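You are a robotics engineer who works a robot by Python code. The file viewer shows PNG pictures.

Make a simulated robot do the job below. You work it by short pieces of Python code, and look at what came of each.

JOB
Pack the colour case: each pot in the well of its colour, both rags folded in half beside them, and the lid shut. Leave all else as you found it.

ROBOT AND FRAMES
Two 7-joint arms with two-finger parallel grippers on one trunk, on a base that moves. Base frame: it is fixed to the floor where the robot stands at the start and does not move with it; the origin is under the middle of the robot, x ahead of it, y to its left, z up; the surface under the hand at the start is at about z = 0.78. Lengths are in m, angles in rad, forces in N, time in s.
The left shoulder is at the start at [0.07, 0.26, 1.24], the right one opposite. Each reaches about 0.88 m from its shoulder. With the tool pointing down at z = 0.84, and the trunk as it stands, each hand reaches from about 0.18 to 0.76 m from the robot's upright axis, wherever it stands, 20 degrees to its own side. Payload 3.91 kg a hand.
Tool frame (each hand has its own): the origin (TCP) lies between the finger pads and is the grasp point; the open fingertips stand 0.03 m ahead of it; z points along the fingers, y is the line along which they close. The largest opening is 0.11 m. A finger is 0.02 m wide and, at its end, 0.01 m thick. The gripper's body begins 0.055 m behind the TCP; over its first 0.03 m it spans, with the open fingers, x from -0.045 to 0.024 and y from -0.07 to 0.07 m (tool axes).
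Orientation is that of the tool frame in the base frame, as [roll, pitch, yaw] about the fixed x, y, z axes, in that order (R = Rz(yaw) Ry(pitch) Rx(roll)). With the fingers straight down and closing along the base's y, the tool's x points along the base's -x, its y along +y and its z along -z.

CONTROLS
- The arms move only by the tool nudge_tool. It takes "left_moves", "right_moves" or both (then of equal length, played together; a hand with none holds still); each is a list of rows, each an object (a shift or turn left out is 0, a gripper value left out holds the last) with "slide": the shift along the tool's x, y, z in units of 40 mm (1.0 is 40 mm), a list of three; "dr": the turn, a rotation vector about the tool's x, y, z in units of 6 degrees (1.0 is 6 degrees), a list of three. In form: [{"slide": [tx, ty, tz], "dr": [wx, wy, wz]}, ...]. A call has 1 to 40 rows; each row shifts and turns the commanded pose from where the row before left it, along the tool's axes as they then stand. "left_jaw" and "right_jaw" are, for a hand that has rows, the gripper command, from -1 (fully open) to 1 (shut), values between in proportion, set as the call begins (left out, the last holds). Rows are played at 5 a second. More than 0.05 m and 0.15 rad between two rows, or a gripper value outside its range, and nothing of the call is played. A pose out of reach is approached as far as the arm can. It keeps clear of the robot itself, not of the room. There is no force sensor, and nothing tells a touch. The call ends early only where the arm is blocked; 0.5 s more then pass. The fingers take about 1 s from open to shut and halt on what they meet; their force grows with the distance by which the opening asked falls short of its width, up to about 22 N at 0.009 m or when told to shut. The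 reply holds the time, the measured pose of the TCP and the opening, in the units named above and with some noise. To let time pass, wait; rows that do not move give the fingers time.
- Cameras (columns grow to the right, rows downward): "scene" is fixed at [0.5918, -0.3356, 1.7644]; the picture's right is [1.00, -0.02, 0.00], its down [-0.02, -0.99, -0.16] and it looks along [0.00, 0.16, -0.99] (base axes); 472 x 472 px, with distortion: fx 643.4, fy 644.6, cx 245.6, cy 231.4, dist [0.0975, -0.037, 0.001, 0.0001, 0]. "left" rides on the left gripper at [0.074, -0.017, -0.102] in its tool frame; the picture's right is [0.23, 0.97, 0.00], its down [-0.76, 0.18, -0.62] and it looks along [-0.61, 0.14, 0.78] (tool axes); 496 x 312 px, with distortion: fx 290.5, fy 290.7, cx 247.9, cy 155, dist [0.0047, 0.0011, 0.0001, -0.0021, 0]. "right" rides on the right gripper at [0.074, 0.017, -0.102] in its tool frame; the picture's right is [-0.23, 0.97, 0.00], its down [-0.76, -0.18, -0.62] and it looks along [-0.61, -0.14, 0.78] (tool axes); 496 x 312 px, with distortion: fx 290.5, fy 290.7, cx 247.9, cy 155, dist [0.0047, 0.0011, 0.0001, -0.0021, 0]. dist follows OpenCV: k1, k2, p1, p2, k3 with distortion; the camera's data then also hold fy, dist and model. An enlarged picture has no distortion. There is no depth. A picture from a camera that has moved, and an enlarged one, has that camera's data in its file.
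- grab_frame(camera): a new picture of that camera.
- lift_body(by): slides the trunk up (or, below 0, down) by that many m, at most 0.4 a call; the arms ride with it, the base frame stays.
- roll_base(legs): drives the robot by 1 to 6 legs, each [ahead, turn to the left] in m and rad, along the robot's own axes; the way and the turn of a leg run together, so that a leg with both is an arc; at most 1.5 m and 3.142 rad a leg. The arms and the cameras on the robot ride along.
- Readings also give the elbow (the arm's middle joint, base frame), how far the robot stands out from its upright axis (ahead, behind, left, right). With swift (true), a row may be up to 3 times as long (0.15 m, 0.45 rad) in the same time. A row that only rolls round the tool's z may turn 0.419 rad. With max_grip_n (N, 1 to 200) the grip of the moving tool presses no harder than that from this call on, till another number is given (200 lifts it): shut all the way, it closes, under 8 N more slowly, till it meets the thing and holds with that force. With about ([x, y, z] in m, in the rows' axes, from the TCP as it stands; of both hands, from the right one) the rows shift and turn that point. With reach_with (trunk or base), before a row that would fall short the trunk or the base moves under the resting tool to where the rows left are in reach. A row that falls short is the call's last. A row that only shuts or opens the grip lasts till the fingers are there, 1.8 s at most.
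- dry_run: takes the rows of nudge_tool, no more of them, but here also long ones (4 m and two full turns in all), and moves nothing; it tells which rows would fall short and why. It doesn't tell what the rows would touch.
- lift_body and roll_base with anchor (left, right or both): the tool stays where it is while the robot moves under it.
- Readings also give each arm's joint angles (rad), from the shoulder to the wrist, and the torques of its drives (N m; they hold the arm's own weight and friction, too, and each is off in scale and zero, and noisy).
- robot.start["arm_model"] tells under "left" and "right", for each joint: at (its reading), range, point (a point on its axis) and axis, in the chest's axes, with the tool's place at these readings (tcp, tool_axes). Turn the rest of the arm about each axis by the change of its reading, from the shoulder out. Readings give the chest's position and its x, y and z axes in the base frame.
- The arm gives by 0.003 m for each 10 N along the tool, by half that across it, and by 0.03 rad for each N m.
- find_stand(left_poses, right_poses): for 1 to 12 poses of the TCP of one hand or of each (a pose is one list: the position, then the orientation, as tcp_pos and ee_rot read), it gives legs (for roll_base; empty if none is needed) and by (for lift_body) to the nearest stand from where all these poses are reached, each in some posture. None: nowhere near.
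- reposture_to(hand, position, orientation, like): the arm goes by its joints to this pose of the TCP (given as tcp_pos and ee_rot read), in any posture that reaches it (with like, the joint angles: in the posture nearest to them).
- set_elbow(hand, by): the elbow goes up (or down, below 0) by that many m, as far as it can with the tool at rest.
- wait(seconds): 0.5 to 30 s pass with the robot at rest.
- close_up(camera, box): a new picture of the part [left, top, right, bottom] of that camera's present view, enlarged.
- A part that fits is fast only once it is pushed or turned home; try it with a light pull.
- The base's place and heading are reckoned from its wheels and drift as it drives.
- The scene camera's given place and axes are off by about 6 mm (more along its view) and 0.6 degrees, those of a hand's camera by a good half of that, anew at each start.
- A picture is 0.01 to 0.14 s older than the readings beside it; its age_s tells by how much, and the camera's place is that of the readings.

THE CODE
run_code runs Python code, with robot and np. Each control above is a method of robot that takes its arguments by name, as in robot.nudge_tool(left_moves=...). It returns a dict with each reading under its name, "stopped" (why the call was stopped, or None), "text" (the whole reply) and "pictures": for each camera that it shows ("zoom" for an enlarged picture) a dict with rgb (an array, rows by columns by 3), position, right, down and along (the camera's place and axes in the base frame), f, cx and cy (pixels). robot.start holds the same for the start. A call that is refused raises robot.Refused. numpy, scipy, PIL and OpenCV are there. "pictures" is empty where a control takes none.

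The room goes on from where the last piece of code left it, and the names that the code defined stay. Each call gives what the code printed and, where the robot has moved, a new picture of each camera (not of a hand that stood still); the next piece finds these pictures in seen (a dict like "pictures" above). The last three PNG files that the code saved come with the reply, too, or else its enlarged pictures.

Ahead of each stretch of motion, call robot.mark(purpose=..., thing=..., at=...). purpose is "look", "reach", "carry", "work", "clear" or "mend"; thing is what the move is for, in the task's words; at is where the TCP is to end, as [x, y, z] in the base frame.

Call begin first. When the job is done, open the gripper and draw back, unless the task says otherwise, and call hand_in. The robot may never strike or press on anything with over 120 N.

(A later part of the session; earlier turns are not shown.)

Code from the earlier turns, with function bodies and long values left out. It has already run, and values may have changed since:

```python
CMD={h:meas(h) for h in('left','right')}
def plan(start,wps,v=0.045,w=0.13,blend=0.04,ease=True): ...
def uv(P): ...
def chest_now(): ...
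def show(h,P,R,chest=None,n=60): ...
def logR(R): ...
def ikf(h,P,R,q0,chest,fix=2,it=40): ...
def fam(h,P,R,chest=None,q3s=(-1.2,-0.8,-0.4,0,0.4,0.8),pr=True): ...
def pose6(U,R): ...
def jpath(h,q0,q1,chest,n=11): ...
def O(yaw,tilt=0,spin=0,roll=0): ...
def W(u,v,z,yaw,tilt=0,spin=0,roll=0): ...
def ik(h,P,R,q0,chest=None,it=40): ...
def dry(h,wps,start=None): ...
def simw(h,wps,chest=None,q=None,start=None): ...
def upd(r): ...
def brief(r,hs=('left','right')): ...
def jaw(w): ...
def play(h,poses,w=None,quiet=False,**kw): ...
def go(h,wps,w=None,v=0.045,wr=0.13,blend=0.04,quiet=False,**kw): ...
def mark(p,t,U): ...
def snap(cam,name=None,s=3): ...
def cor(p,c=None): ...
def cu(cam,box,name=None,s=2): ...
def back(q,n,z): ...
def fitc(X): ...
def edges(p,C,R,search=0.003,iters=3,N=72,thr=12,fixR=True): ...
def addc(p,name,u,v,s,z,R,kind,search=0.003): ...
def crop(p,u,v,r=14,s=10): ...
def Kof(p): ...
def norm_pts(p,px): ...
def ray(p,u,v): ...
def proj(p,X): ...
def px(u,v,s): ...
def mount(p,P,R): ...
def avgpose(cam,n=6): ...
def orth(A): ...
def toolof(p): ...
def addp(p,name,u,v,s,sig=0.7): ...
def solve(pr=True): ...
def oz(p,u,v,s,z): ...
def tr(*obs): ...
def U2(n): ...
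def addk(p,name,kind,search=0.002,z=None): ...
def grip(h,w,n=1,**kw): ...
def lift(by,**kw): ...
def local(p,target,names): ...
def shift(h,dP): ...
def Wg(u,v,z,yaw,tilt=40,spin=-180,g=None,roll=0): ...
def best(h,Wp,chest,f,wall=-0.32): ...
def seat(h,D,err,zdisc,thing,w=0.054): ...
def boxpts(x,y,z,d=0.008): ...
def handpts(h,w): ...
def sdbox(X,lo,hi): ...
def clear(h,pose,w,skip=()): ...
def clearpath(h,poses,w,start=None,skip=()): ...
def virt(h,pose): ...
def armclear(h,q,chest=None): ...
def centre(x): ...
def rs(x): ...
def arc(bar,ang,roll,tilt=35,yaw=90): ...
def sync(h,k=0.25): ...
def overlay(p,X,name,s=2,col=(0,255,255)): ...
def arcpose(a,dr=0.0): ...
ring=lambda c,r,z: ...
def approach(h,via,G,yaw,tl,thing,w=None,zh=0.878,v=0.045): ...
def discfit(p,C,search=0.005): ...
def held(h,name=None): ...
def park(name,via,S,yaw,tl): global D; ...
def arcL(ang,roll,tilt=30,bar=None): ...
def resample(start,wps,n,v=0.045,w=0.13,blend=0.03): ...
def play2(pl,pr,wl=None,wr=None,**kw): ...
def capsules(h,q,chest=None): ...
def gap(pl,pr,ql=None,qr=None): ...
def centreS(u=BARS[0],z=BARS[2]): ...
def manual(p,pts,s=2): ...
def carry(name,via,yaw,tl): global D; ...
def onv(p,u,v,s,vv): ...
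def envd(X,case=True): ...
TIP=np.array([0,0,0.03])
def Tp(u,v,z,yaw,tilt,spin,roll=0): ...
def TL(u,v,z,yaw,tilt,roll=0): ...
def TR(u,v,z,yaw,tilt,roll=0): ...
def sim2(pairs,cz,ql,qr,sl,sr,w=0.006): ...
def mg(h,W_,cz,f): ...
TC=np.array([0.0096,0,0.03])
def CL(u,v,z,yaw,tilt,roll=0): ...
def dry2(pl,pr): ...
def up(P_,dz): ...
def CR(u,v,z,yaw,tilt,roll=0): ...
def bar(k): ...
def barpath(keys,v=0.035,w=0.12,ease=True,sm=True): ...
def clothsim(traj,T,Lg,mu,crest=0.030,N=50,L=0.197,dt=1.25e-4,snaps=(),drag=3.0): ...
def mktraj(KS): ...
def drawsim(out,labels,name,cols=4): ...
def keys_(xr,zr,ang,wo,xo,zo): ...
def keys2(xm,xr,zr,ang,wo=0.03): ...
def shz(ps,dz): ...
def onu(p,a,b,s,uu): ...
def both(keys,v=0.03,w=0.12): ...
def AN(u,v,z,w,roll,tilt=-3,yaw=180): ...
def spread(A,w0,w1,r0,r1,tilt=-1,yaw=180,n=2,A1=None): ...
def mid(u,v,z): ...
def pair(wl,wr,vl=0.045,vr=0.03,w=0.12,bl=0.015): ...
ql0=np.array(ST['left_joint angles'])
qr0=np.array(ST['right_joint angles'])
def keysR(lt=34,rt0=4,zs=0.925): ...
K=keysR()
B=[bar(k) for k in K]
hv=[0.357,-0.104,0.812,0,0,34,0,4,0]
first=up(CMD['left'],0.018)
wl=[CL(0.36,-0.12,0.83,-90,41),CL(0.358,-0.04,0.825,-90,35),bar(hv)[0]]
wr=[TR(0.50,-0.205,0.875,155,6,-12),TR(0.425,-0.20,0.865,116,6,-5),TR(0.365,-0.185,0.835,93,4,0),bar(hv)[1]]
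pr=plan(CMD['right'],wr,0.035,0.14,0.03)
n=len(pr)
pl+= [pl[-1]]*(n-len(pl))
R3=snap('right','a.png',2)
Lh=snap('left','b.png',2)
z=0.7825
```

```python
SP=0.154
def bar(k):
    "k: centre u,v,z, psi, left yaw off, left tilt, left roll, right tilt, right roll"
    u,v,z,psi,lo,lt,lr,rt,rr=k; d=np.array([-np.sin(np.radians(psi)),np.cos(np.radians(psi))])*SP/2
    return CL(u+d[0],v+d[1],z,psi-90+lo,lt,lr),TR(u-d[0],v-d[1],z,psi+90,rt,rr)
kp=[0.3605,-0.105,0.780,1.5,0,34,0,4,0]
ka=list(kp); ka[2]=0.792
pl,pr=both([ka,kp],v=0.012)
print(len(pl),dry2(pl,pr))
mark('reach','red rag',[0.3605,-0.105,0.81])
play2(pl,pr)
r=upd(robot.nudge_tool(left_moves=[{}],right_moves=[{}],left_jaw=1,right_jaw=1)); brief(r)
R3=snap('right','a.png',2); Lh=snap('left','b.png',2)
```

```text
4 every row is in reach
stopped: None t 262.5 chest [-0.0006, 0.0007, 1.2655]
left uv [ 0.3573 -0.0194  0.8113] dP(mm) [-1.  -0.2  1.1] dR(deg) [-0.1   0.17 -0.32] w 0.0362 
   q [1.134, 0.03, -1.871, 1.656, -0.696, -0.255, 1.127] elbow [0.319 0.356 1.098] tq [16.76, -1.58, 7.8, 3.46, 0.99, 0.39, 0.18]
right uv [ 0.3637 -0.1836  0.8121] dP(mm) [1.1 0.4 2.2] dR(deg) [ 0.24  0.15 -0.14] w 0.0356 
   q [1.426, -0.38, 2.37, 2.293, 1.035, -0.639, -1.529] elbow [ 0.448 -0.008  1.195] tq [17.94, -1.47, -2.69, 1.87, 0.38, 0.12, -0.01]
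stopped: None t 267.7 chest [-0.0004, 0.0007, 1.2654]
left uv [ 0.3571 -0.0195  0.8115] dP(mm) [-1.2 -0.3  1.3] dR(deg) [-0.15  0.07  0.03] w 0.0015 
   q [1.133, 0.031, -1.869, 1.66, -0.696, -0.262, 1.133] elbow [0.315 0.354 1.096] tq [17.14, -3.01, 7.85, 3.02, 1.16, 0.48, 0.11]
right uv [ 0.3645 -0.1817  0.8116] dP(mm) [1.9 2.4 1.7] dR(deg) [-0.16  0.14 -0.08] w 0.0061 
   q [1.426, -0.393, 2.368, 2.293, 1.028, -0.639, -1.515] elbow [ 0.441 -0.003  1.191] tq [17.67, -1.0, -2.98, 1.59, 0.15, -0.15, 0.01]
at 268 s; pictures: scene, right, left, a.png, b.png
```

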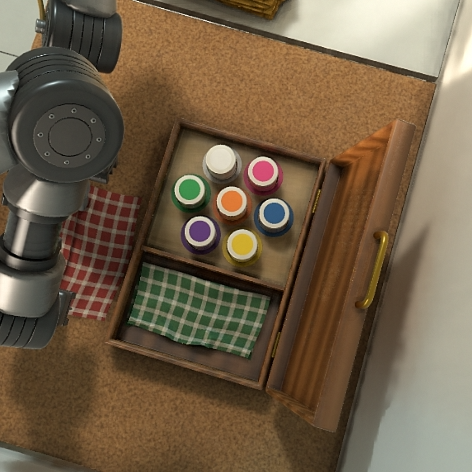

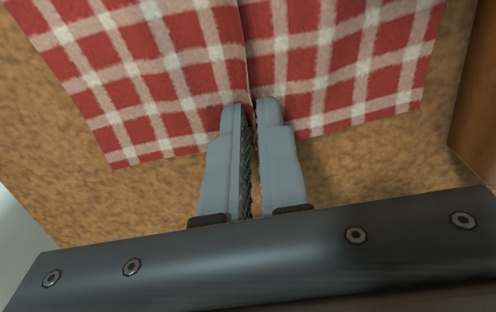

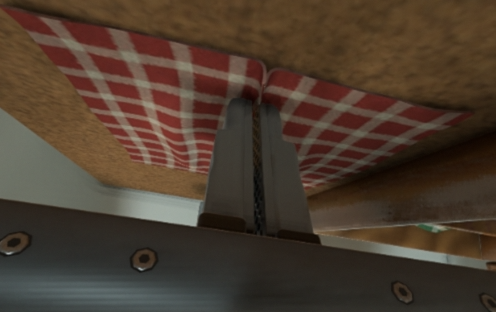

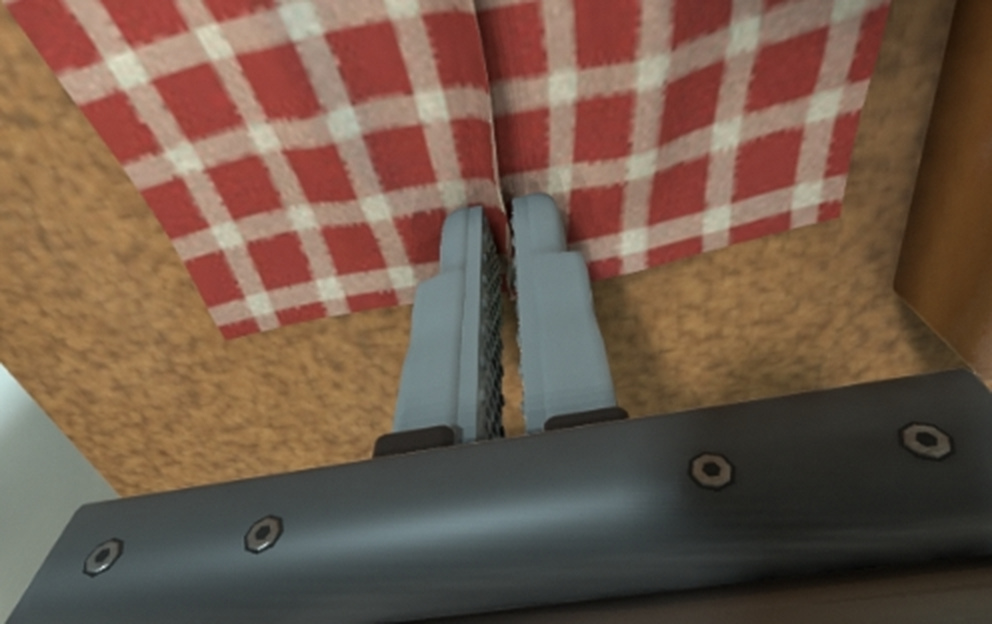

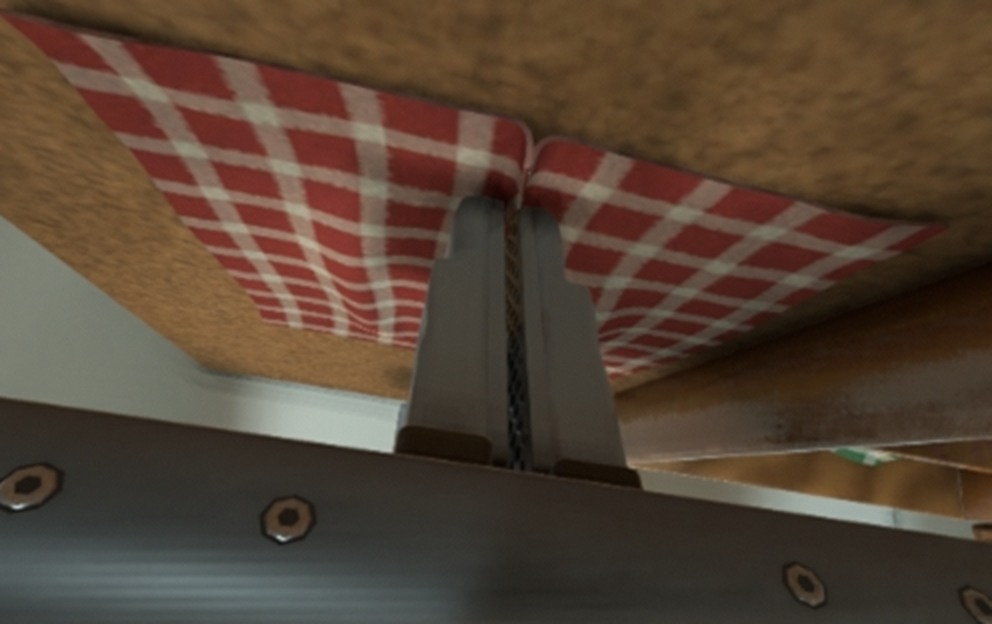

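```python
play2([up(CMD['left'],0.0008)]*2,[up(CMD['right'],0.0015)]*2)
R3=snap('right','a.png',2)
```

```text
stopped: None t 268.5 chest [-0.0002, 0.0005, 1.2654]
left uv [ 0.3566 -0.0182  0.8138] dP(mm) [-1.7  1.   2.8] dR(deg) [-0.21  0.21 -0.06] w 0.0015 
   q [1.134, 0.031, -1.868, 1.663, -0.698, -0.262, 1.134] elbow [0.319 0.354 1.096] tq [16.81, -2.44, 8.09, 2.56, 1.08, 0.51, 0.07]
right uv [ 0.3642 -0.1843  0.8116] dP(mm) [ 1.6 -0.3  0.2] dR(deg) [-0.16  0.14 -0.08] w 0.0026 
   q [1.428, -0.389, 2.368, 2.295, 1.031, -0.637, -1.522] elbow [ 0.443 -0.003  1.191] tq [18.21, 0.0, -3.33, 2.1, -0.11, -0.11, 0.01]
at 269 s; pictures: scene, right, a.png
```

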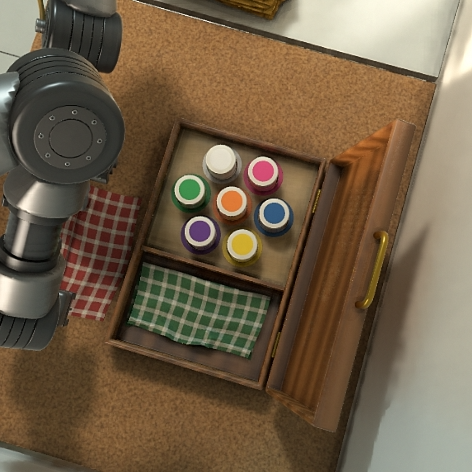

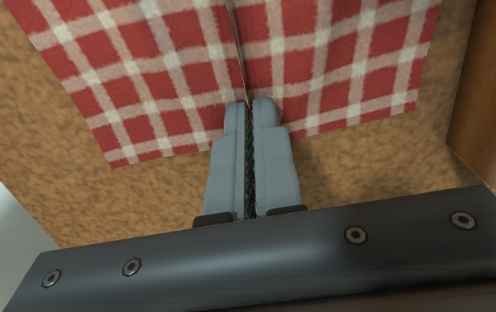

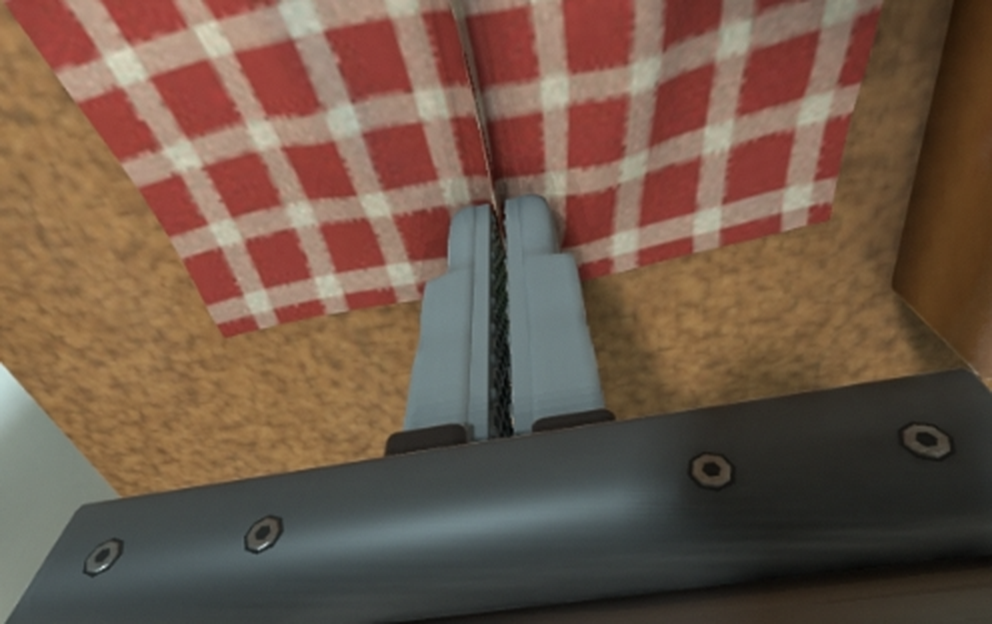

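```python
k0=list(kp); k0[2]=0.7812
keys=[k0,[0.363,-0.105,0.81,1.5,0,34,0,4,0],[0.372,-0.107,0.85,2,0,34,0,4,0],[0.392,-0.112,0.895,5,0,34,0,4,0]]
pl,pr=barpath(keys,v=0.014)
print(len(pl),dry2(pl,pr))
mark('carry','red rag',[0.59,-0.115,0.84])
play2(pl,pr)
R3=snap('right','a.png',2); Lh=snap('left','b.png',2)
```

```text
10 every row is in reach
stopped: None t 270.9 chest [-0.0001, 0.0004, 1.2654]
left uv [ 0.3838 -0.0279  0.9267] dP(mm) [-0.7 -1.4  1.5] dR(deg) [-0.09  0.02 -0.23] w 0.0015 
   q [1.351, 0.007, -1.733, 1.808, -0.852, -0.215, 1.438] elbow [0.349 0.354 1.177] tq [17.93, -1.37, 8.75, 1.24, 1.35, 0.15, 0.05]
right uv [ 0.402  -0.1906  0.9252] dP(mm) [3.1 0.2 0.3] dR(deg) [0.11 0.16 0.03] w 0.0023 
   q [1.763, -0.342, 2.272, 2.468, 1.079, -0.335, -1.765] elbow [ 0.461 -0.018  1.318] tq [19.73, -0.88, -3.69, 0.19, 0.03, 0.02, -0.02]
at 272 s; pictures: scene, right, left, a.png, b.png
```

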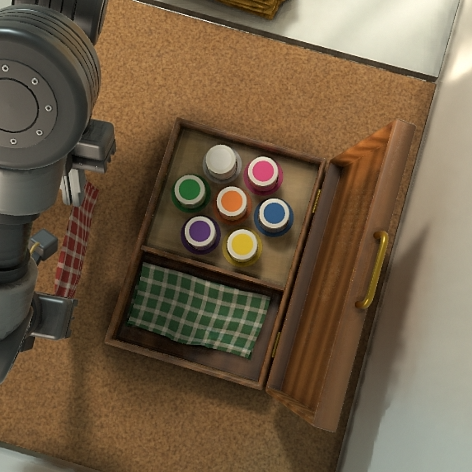

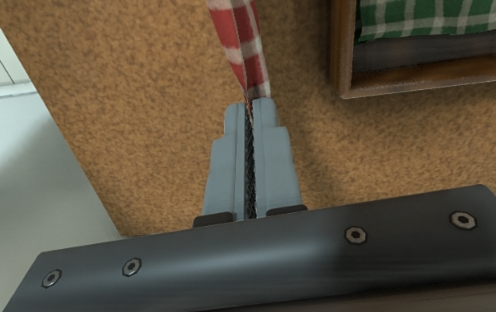

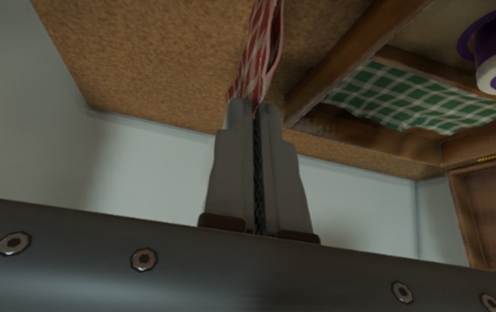

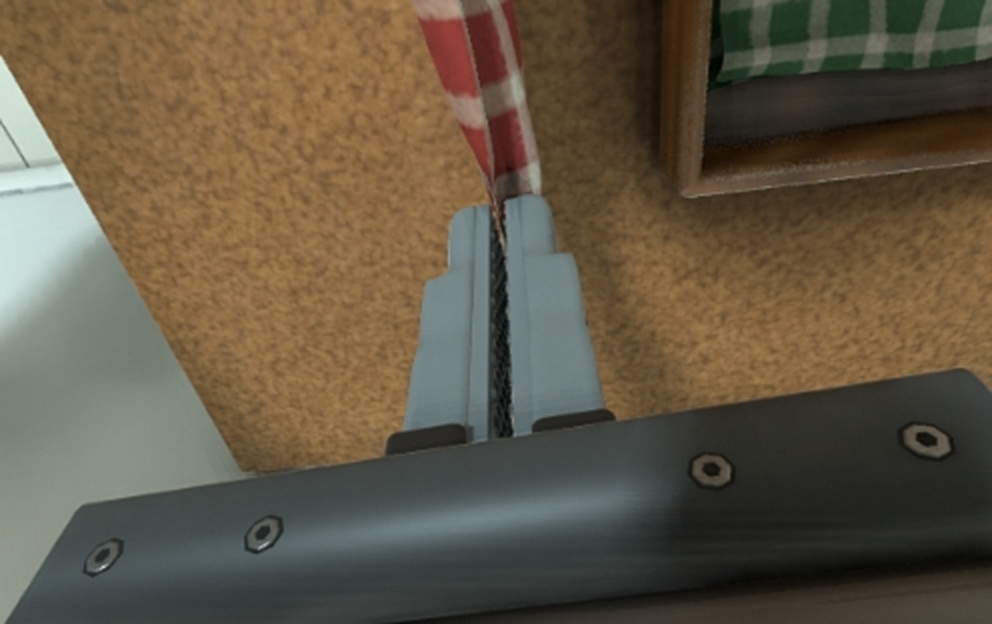

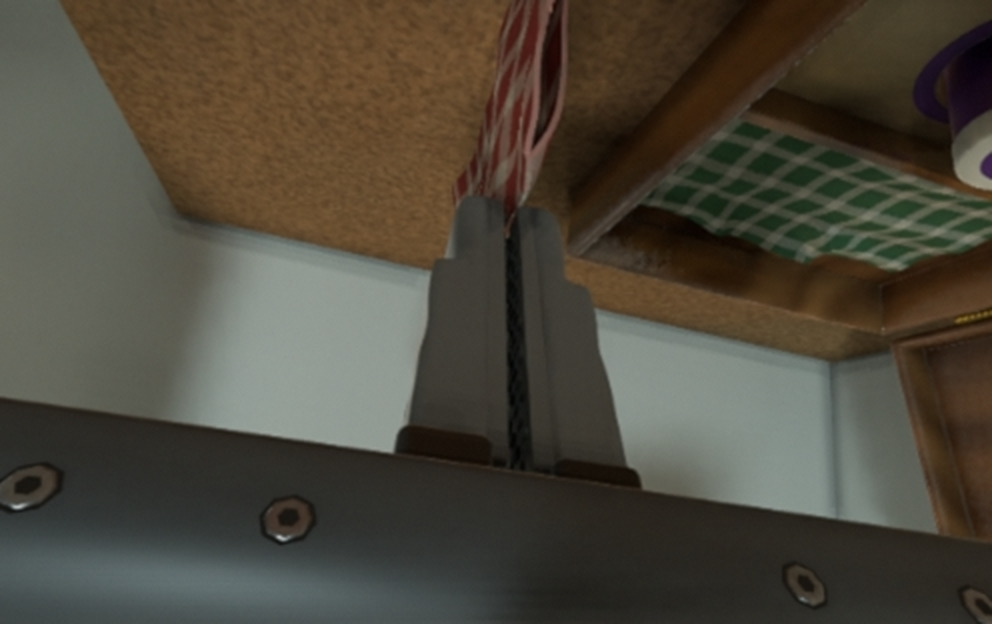

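```python
keys=[[0.392,-0.112,0.895,5,0,34,0,4,0],[0.425,-0.125,0.925,18,0,34,-4,3,0],[0.485,-0.143,0.93,45,0,35,-17,1,0],[0.555,-0.168,0.93,78,0,35,-31,-2,3],[0.589,-0.180,0.922,90,0,34,-36,-4,8],[0.591,-0.181,0.897,90,0,34,-36,-4,9]]
pl,pr=barpath(keys,v=0.025,w=0.085)
print(len(pl),dry2(pl,pr)); print(gap(pl,pr)[0]); print(clearpath('right',pr,0.004)); print(clearpath('left',pl,0.004))
# lower edge of the hanging rag against the case
for a,b in list(zip(pl,pr))[::2]:
    L=uv(a[0]+a[1]@TC); Rr=uv(b[0]+b[1]@TIP); d=(L-Rr)/np.linalg.norm(L-Rr)
    X=np.array([Rr-d*0.02+(L+d*0.031-Rr+d*0.02)*s for s in np.linspace(0,1,20)])-[0,0,0.09]
    e=envd(X); print(np.round(X[0],3),np.round(X[-1],3),round(e['case'].min()*1e3),round(e['pots'].min()*1e3))
```

```text
22 every row is in reach
[0.05 0.05 0.05 0.05 0.05 0.05 0.05 0.05 0.05 0.05 0.05 0.05 0.05 0.05
 0.05 0.05 0.05 0.05 0.05 0.04 0.04 0.04]
{'lid': (31, 'body', 21), 'back': (122, 'wrist', 21), 'right': (125, 'body', 6), 'table': (111, 'tip', 21), 'case': (74, 'tip', 21), 'pots': (131, 'tip', 21), 'shelf': (76, 'body', 2)}
{'lid': (187, 'tip', 21), 'back': (310, 'tip', 20), 'right': (206, 'body', 21), 'table': (106, 'tip', 21), 'case': (75, 'tip', 21), 'pots': (107, 'body', 21), 'shelf': (159, 'body', 20)}
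[ 0.41  -0.211  0.812] [ 0.384 -0.007  0.812] 59 116
[ 0.448 -0.217  0.833] [ 0.39  -0.02   0.833] 24 114
[ 0.481 -0.218  0.837] [ 0.395 -0.032  0.837] 14 114
[ 0.512 -0.217  0.839] [ 0.4   -0.045  0.839] 16 112
[ 0.541 -0.213  0.84 ] [ 0.406 -0.059  0.84 ] 17 106
[ 0.569 -0.209  0.84 ] [ 0.413 -0.076  0.84 ] 17 103
[ 0.595 -0.203  0.84 ] [ 0.42  -0.096  0.84 ] 17 102
[ 0.619 -0.197  0.84 ] [ 0.431 -0.117  0.84 ] 17 104
[ 0.643 -0.19   0.84 ] [ 0.444 -0.139  0.84 ] 17 109
[ 0.671 -0.182  0.838] [ 0.467 -0.166  0.838] 15 120
[ 0.687 -0.181  0.822] [ 0.482 -0.181  0.822] 4 127
at 272 s; pictures: scene
```

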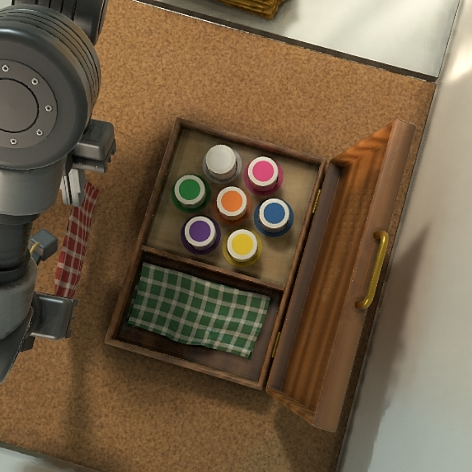

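```python
keys=keys[:4]+[[0.591,-0.180,0.92,90,0,34,-36,-4,8]]
pl,pr=barpath(keys,v=0.028,w=0.10)
print(len(pl))
play2(pl,pr)
robot.wait(seconds=0.5)
R3=snap('right','a.png',2); Lh=snap('left','b.png',2)
S=cu('scene',[100,250,290,400],'c.png',2)
```

```text
18
stopped: None t 276.2 chest [-0.0004, 0.0003, 1.2661]
left uv [ 0.5027 -0.16    0.9458] dP(mm) [-2.5  2.2  1.3] dR(deg) [ 0.12 -0.29  0.38] w 0.0015 
   q [1.094, -0.326, -1.539, 1.365, -0.675, -0.82, 2.536] elbow [0.328 0.217 1.108] tq [14.96, -8.6, 7.5, 4.29, 1.12, 0.54, 0.16]
right uv [ 0.668  -0.1766  0.9473] dP(mm) [ 2.1 -0.8 -2.3] dR(deg) [ 0.13  0.12 -0.16] w 0.0022 
   q [1.719, -0.332, 2.079, 1.487, 0.974, 0.213, -2.456] elbow [ 0.463 -0.02   1.305] tq [26.81, 0.15, -6.44, -3.53, -0.94, -0.45, 0.01]
at 277 s; pictures: scene, right, left, a.png, b.png, c.png
```

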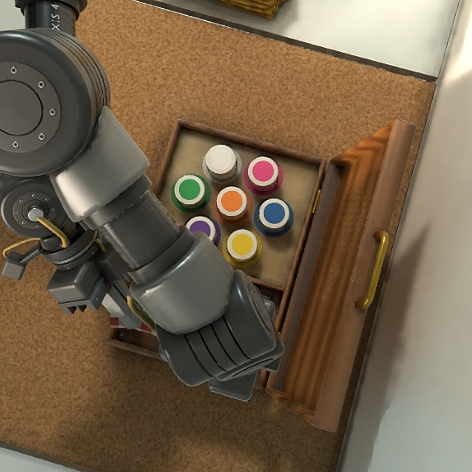

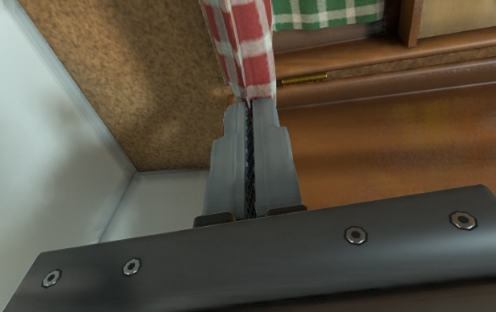

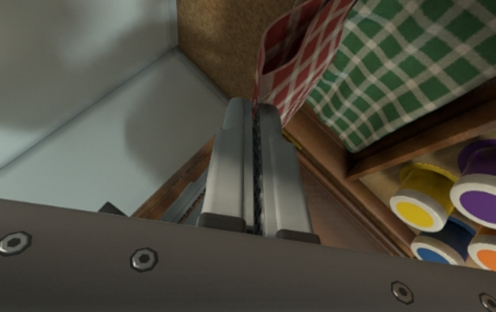

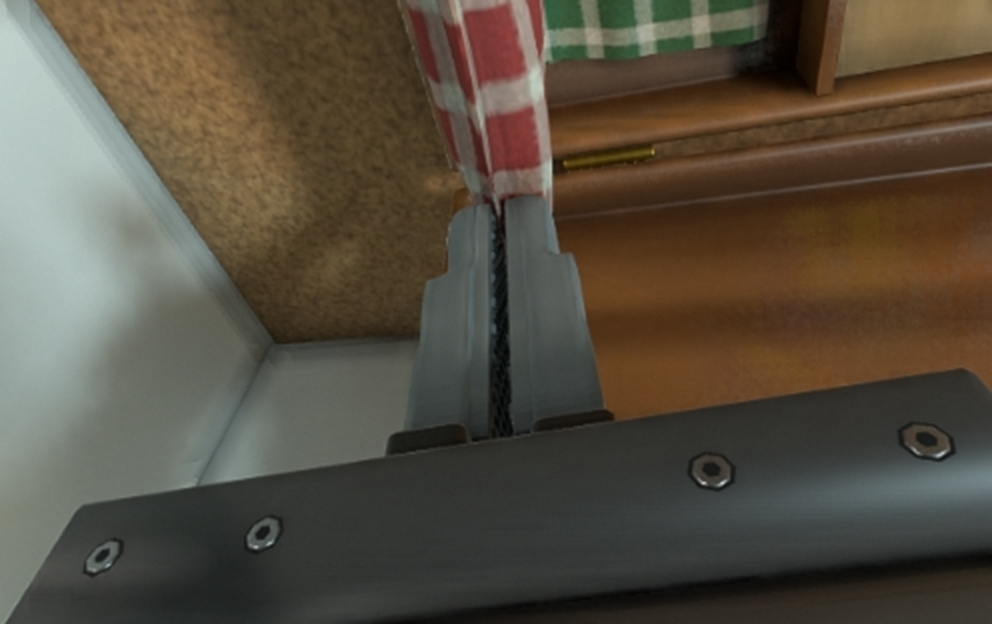

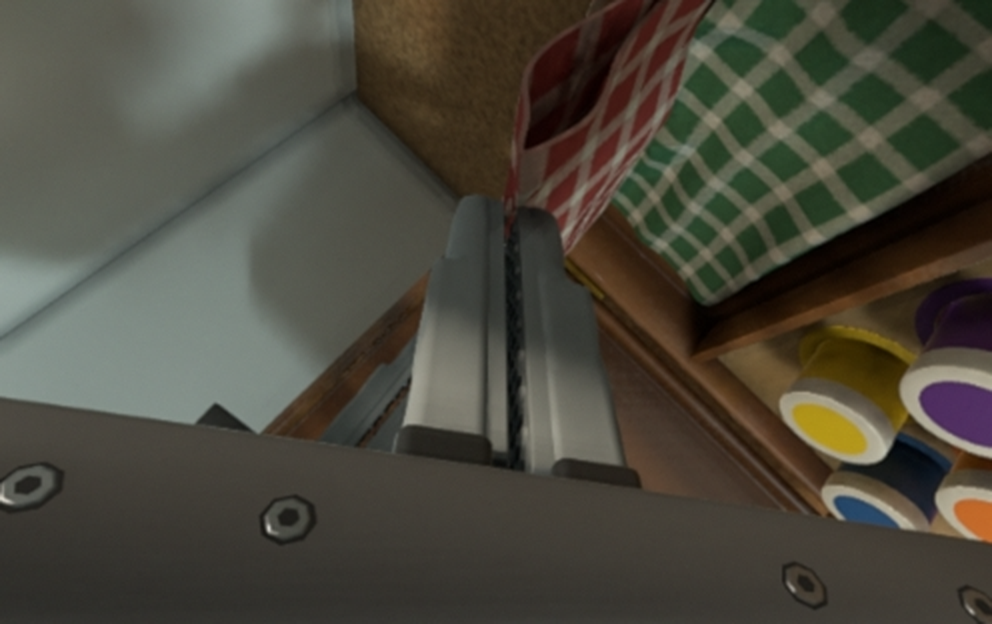

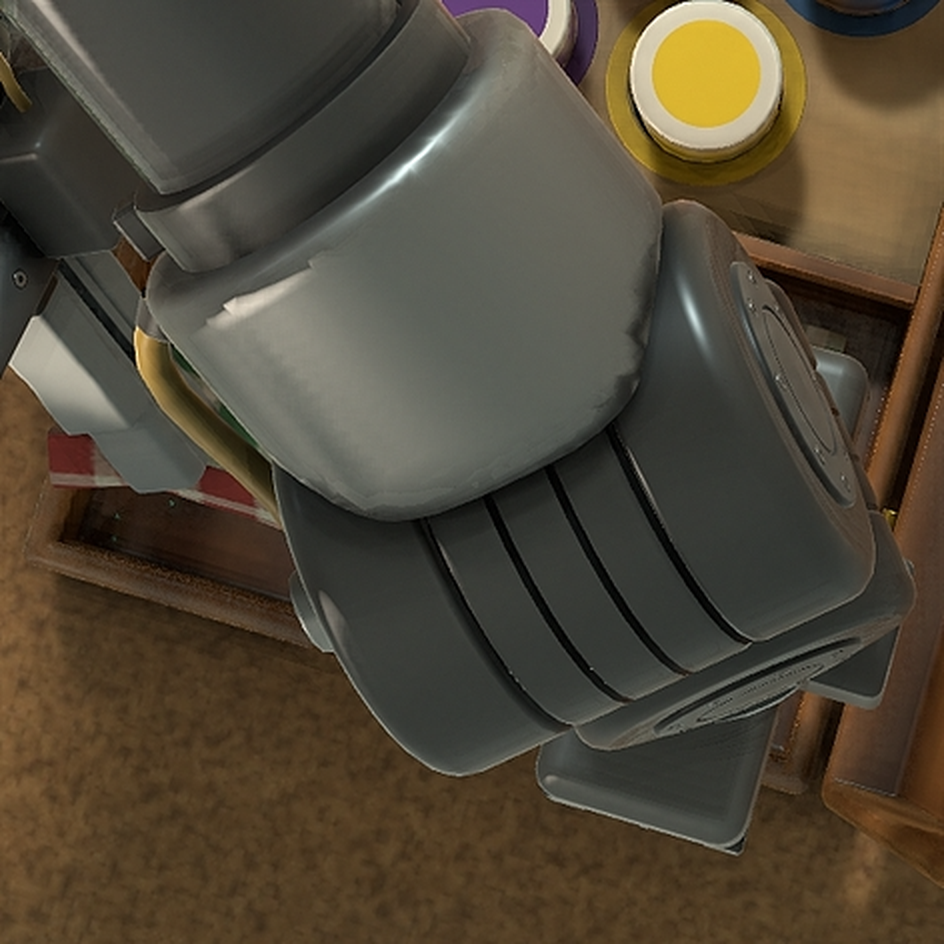

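```python
for z in (0.83,0.835,0.84):
    print(z,'L bottom edge',oz(Lh,712,2,2,z),oz(Lh,680,95,2,z),oz(Lh,620,185,2,z),oz(Lh,565,255,2,z),' R',oz(R3,402,2,2,z),oz(R3,455,172,2,z))
for z in (0.9,0.915,0.93): print(z,oz(S,50,432,2,z),oz(S,50,485,2,z))
print('L top corner', onv(Lh,524,150,2,-0.187),onv(Lh,524,150,2,-0.192))
Lz=cu('left',[230,0,390,140],'a.png',2); Rz=cu('right',[170,0,330,120],'b.png',2)
```

```text
0.83 L bottom edge [ 0.5126 -0.1839  0.83  ] [ 0.5456 -0.1746  0.83  ] [ 0.605  -0.1709  0.83  ] [ 0.6874 -0.1699  0.83  ]  R [ 0.6324 -0.217   0.83  ] [ 0.6995 -0.2173  0.83  ]
0.835 L bottom edge [ 0.5087 -0.183   0.835 ] [ 0.5407 -0.174   0.835 ] [ 0.5982 -0.1705  0.835 ] [ 0.6779 -0.1695  0.835 ]  R [ 0.6313 -0.2153  0.835 ] [ 0.6967 -0.2156  0.835 ]
0.84 L bottom edge [ 0.5048 -0.1821  0.84  ] [ 0.5357 -0.1734  0.84  ] [ 0.5913 -0.17    0.84  ] [ 0.6685 -0.169   0.84  ]  R [ 0.6302 -0.2137  0.84  ] [ 0.694 -0.214  0.84 ]
0.9 [ 0.4793 -0.1801  0.9   ] [ 0.4836 -0.1935  0.9   ]
0.915 [ 0.4825 -0.1794  0.915 ] [ 0.4867 -0.1926  0.915 ]
0.93 [ 0.4857 -0.1788  0.93  ] [ 0.4898 -0.1917  0.93  ]
L top corner [ 0.512 -0.187  0.91 ] [ 0.532 -0.192  0.897]
at 277 s; pictures: a.png, b.png
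```

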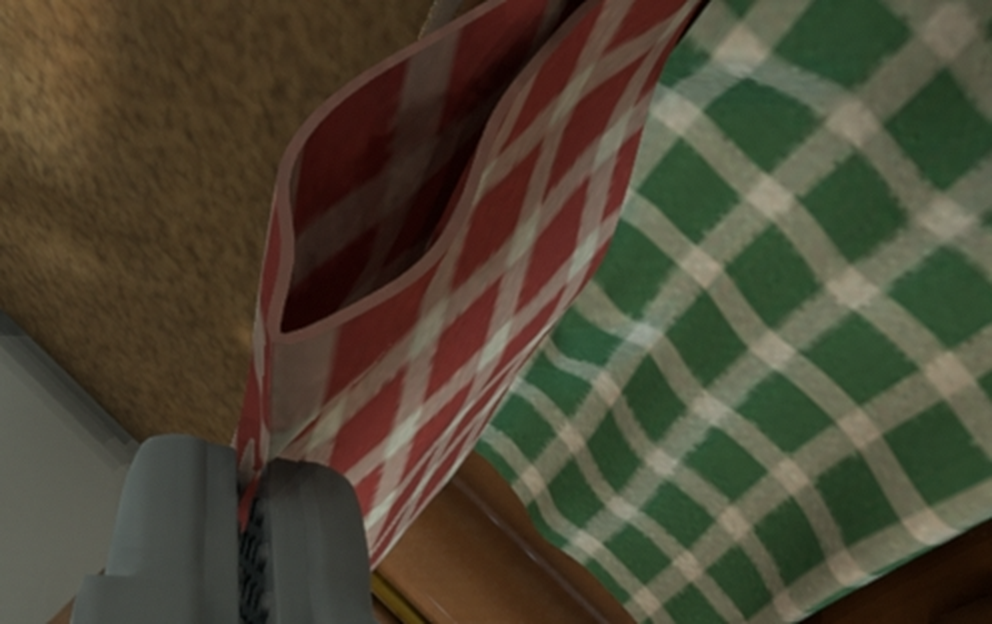

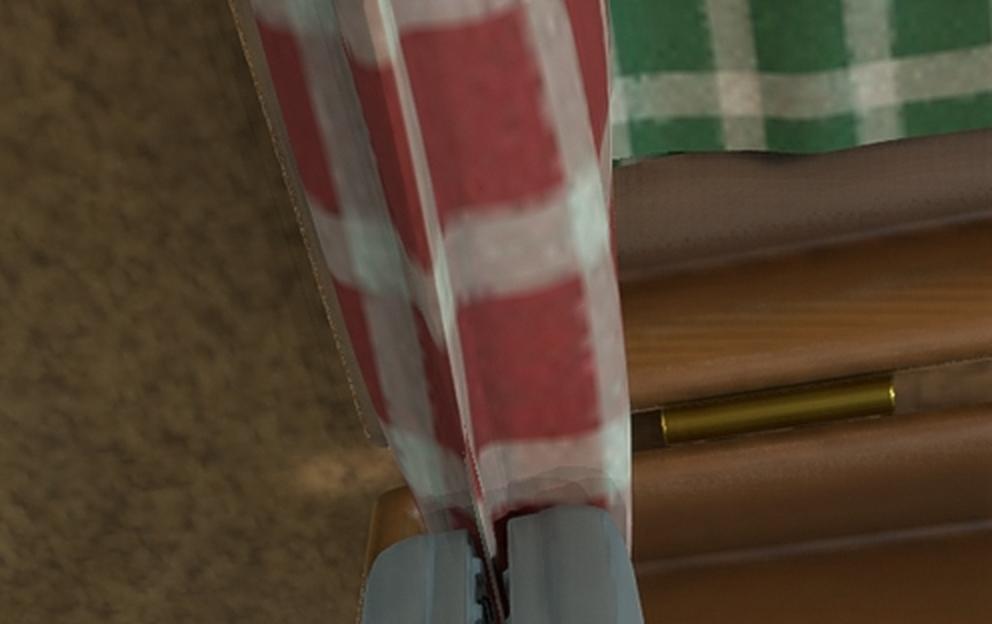

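```python
for vv in (-0.205,-0.22,-0.235,-0.25):
    for lr in (-38,-42,-46,-50,-55):
        k1=[0.591,vv,0.92,90,0,34,lr,-4,14]; k2=[0.591,vv,0.895,90,0,34,lr,-4,14]
        a=[bar(k1),bar(k2)]
        t=dry2([x[0] for x in a],[x[1] for x in a])
        print(vv,lr,t[:90],clear('left',a[1][0],0.003)['case'],clear('left',a[1][0],0.003)['pots'])
```

```text
-0.205 -38 every row is in reach (66, 'tip') (111, 'body')
-0.205 -42 every row is in reach (65, 'tip') (103, 'body')
-0.205 -46 every row is in reach (64, 'tip') (95, 'body')
-0.205 -50 every row is in reach (63, 'tip') (88, 'body')
-0.205 -55 every row is in reach (60, 'body') (79, 'body')
-0.22 -38 left hand would fall short: row 1 (row 1: the arm would meet the robot's body; short by 0. (64, 'tip') (118, 'body')
-0.22 -42 left hand would fall short: row 2 (row 2: the arm would meet the robot's body; short by 0. (63, 'tip') (110, 'body')
-0.22 -46 every row is in reach (62, 'tip') (102, 'body')
-0.22 -50 every row is in reach (62, 'tip') (95, 'body')
-0.22 -55 every row is in reach (60, 'body') (87, 'body')
-0.235 -38 left hand would fall short: row 1, 2 (row 1: the arm would meet the robot's body; short by (64, 'tip') (126, 'body')
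-0.235 -42 left hand would fall short: row 1, 2 (row 1: the arm would meet the robot's body; short by (63, 'tip') (118, 'body')
-0.235 -46 left hand would fall short: row 1, 2 (row 1: the arm would meet the robot's body; short by (62, 'tip') (111, 'body')
-0.235 -50 every row is in reach (62, 'tip') (104, 'body')
-0.235 -55 every row is in reach (60, 'body') (97, 'body')
-0.25 -38 left hand would fall short: row 1, 2 (row 1: the arm would meet the robot's body; short by (66, 'tip') (135, 'body')
-0.25 -42 left hand would fall short: row 1, 2 (row 1: the arm would meet the robot's body; short by (66, 'tip') (128, 'body')
-0.25 -46 left hand would fall short: row 1, 2 (row 1: the arm would meet the robot's body; short by (66, 'tip') (121, 'body')
-0.25 -50 left hand would fall short: row 1, 2 (row 1: the arm would meet the robot's body; short by (65, 'tip') (114, 'body')
-0.25 -55 left hand would fall short: row 1, 2 (row 1: the arm would meet the robot's body; short by (60, 'body') (107, 'body')
at 277 s; pictures: scene
```

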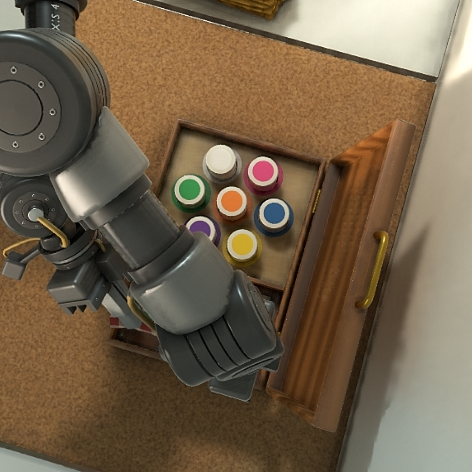

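```python
kA=[[0.591,-0.180,0.92,90,0,34,-36,-4,8],[0.591,-0.222,0.919,90,0,34,-47,-4,15],[0.591,-0.235,0.903,90,0,34,-51,-4,18],[0.591,-0.228,0.876,90,0,34,-50,-4,20],[0.591,-0.195,0.851,90,0,34,-41,-4,20]]
kB=[kA[-1],[0.591,-0.16,0.835,90,0,34,-33,-4,18],[0.591,-0.135,0.824,90,0,34,-27,-4,15],[0.591,-0.118,0.812,90,0,34,-22,-4,12]]
pl,pr=barpath(kA,v=0.014,w=0.08); pl2,pr2=barpath(kB,v=0.01,w=0.06)
print(len(pl),len(pl2),dry2(pl+pl2,pr+pr2)); print(gap(pl+pl2,pr+pr2))
print(clearpath('right',pr+pr2,0.004)); print(clearpath('left',pl+pl2,0.004))
print(clear('left',pl2[-1],0.012),clear('right',pr2[-1],0.012))
```

```text
11 10 every row is in reach
(array([0.04, 0.04, 0.04, 0.05, 0.05, 0.05, 0.04, 0.04, 0.04, 0.04, 0.04,
       0.04, 0.04, 0.04, 0.03, 0.03, 0.03, 0.03, 0.03, 0.03, 0.03]), array([ 1.0332, -0.3014, -1.7184,  1.2279, -0.6242, -0.8193,  2.4117]), array([ 1.5181, -0.3865,  2.1768,  1.2407,  0.7745,  0.2721, -2.2257]))
{'lid': (12, 'body', 19), 'back': (122, 'wrist', 0), 'right': (133, 'body', 4), 'table': (25, 'tip', 20), 'case': (16, 'tip', 16), 'pots': (41, 'body', 20), 'shelf': (223, 'cam', 4)}
{'lid': (175, 'tip', 16), 'back': (310, 'tip', 0), 'right': (156, 'tip', 4), 'table': (24, 'tip', 20), 'case': (16, 'finger', 20), 'pots': (45, 'finger', 20), 'shelf': (131, 'cam', 4)}
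{'lid': (175, 'tip'), 'back': (310, 'tip'), 'right': (249, 'body'), 'table': (22, 'tip'), 'case': (12, 'finger'), 'pots': (42, 'finger'), 'shelf': (217, 'body')} {'lid': (12, 'body'), 'back': (122, 'wrist'), 'right': (240, 'body'), 'table': (25, 'tip'), 'case': (16, 'tip'), 'pots': (41, 'body'), 'shelf': (306, 'cam')}
at 277 s; pictures: scene
```

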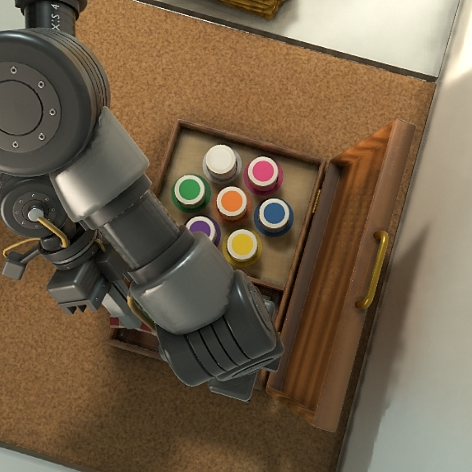

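```python
kA1=[kA[0],kA[1],[0.591,-0.235,0.906,90,0,34,-51,-4,18]]
pl,pr=barpath(kA1,v=0.018,w=0.08)
play2(pl,pr)
R3=snap('right','a.png',2); Lh=snap('left','b.png',2)
S=cu('scene',[80,280,290,440],'c.png',2)
```

```text
stopped: None t 278.3 chest [-0.0003, -0.0, 1.2662]
left uv [ 0.5039 -0.2111  0.9275] dP(mm) [-1.3  0.4  2.5] dR(deg) [ 0.04 -0.07  0.3 ] w 0.0015 
   q [0.984, -0.353, -1.648, 1.248, -0.253, -0.637, 2.382] elbow [0.309 0.201 1.072] tq [14.91, -9.21, 7.19, 4.93, 1.52, 0.87, 0.22]
right uv [ 0.6665 -0.2274  0.9337] dP(mm) [ 0.6 -1.6 -0.8] dR(deg) [ 0.13 -0.15 -0.09] w 0.0022 
   q [1.628, -0.344, 1.99, 1.494, 0.887, 0.23, -2.475] elbow [ 0.462 -0.022  1.274] tq [27.25, -0.06, -6.73, -2.65, -0.94, -0.12, 0.06]
at 279 s; pictures: scene, right, left, a.png, b.png, c.png
```

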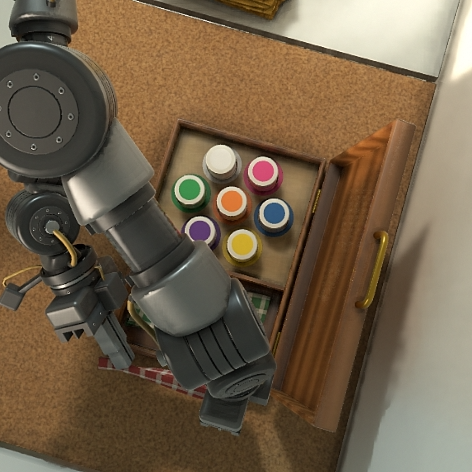

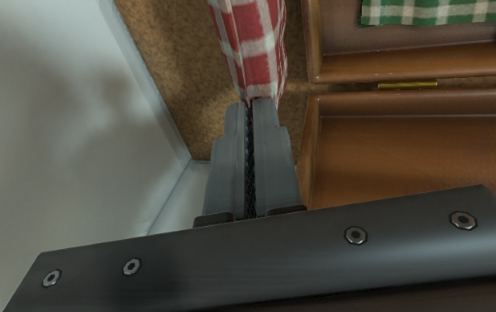

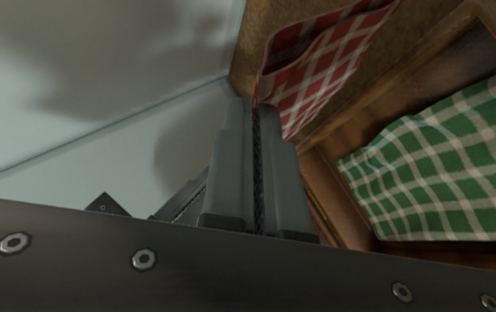

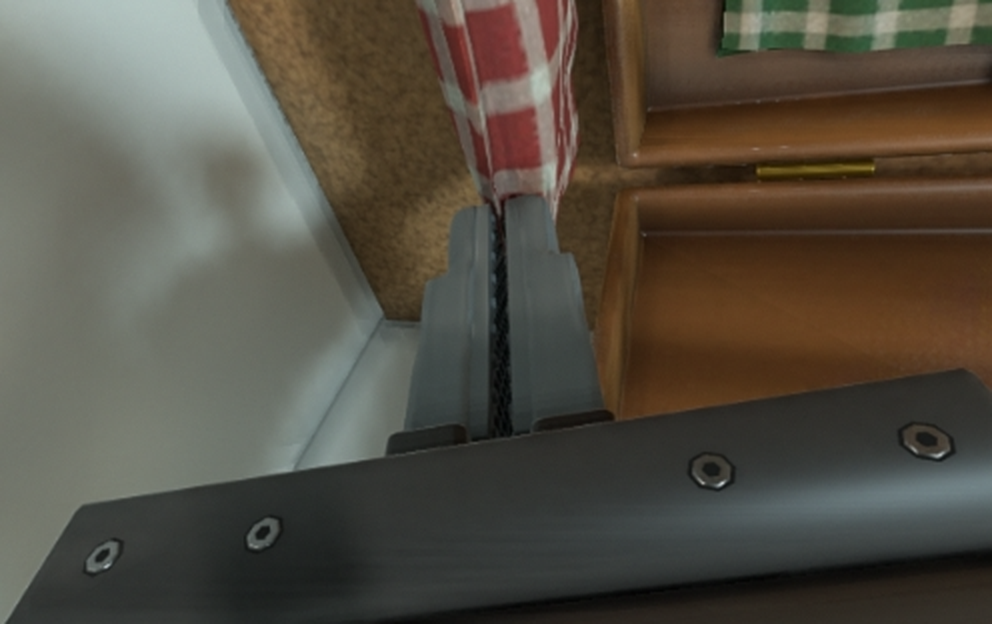

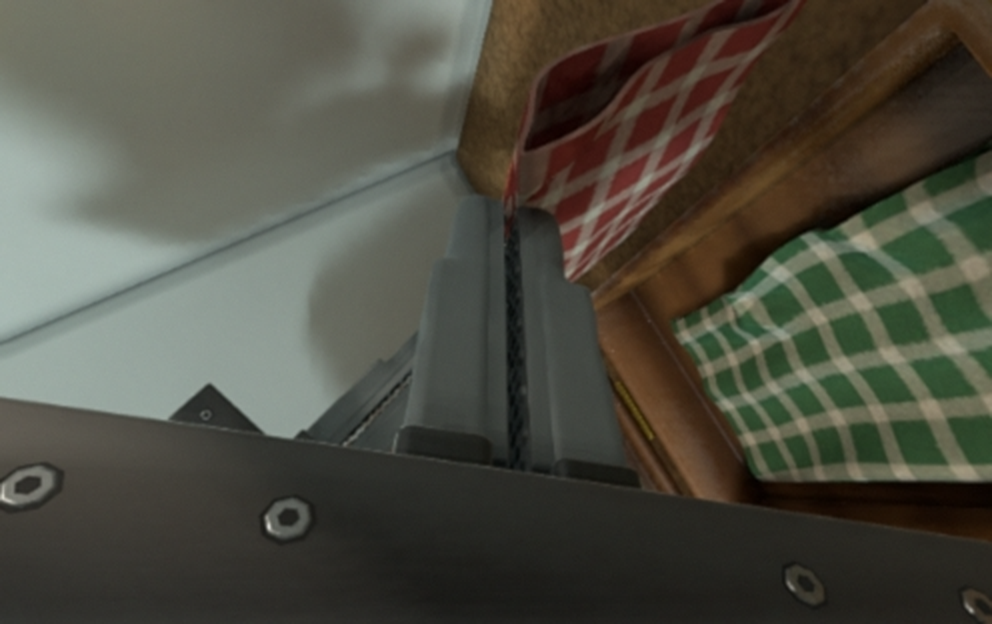

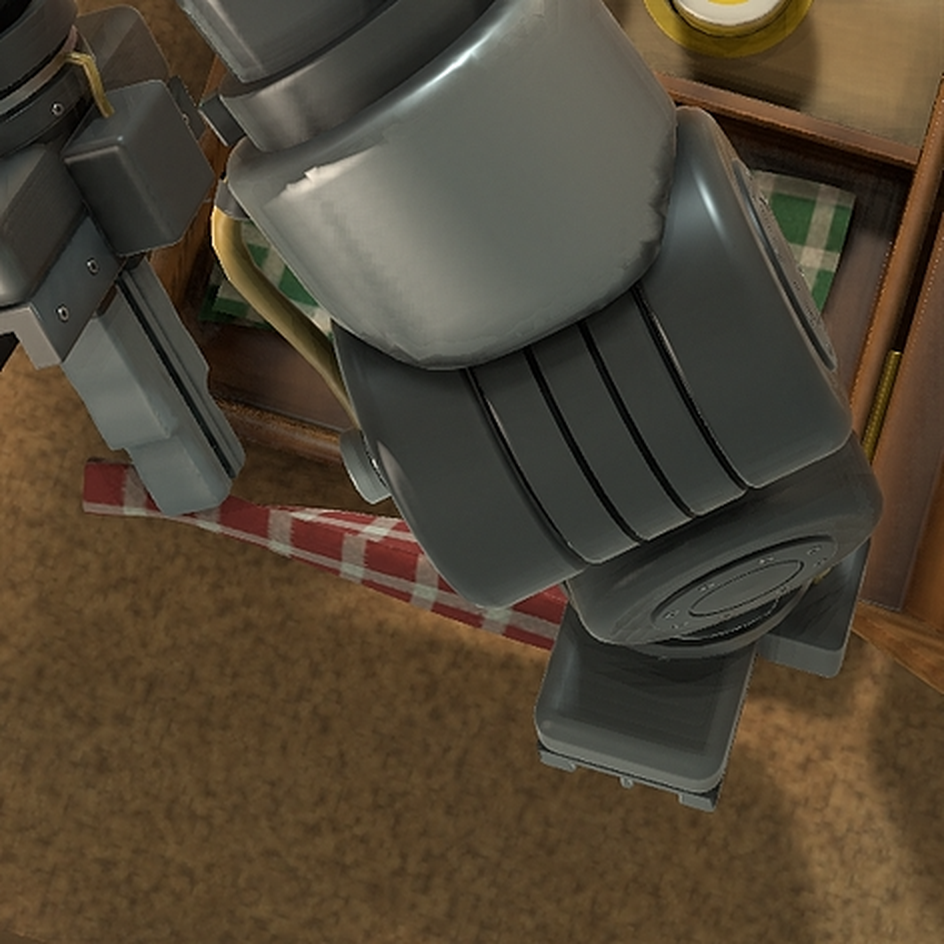

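```python
kA2=[kA1[-1],[0.591,-0.228,0.878,90,0,34,-50,-4,20],[0.591,-0.195,0.853,90,0,34,-41,-4,20],[0.591,-0.158,0.836,90,0,34,-32.5,-4,18]]
pl,pr=barpath(kA2,v=0.012,w=0.07); print(len(pl))
play2(pl,pr)
R3=snap('right','a.png',2); Lh=snap('left','b.png',2)
S=cu('scene',[90,250,290,410],'c.png',2)
```

```text
11
stopped: None t 281.4 chest [0.0006, -0.0004, 1.266]
left uv [ 0.5037 -0.1413  0.8627] dP(mm) [-1.5  0.5  1.2] dR(deg) [-0.14  0.02  0.18] w 0.0015 
   q [1.019, -0.297, -1.707, 1.264, -0.473, -0.756, 2.403] elbow [0.314 0.228 1.075] tq [15.05, -7.27, 7.06, 5.11, 1.21, 0.43, 0.12]
right uv [ 0.6671 -0.149   0.8627] dP(mm) [ 1.2 -0.2 -1.8] dR(deg) [-0.1  -0.09 -0.11] w 0.0022 
   q [1.522, -0.412, 2.084, 1.311, 0.791, 0.295, -2.255] elbow [0.448 0.002 1.233] tq [27.97, -0.2, -6.25, -2.3, -0.81, -0.16, -0.03]
at 281 s; pictures: scene, right, left, a.png, b.png, c.png
```

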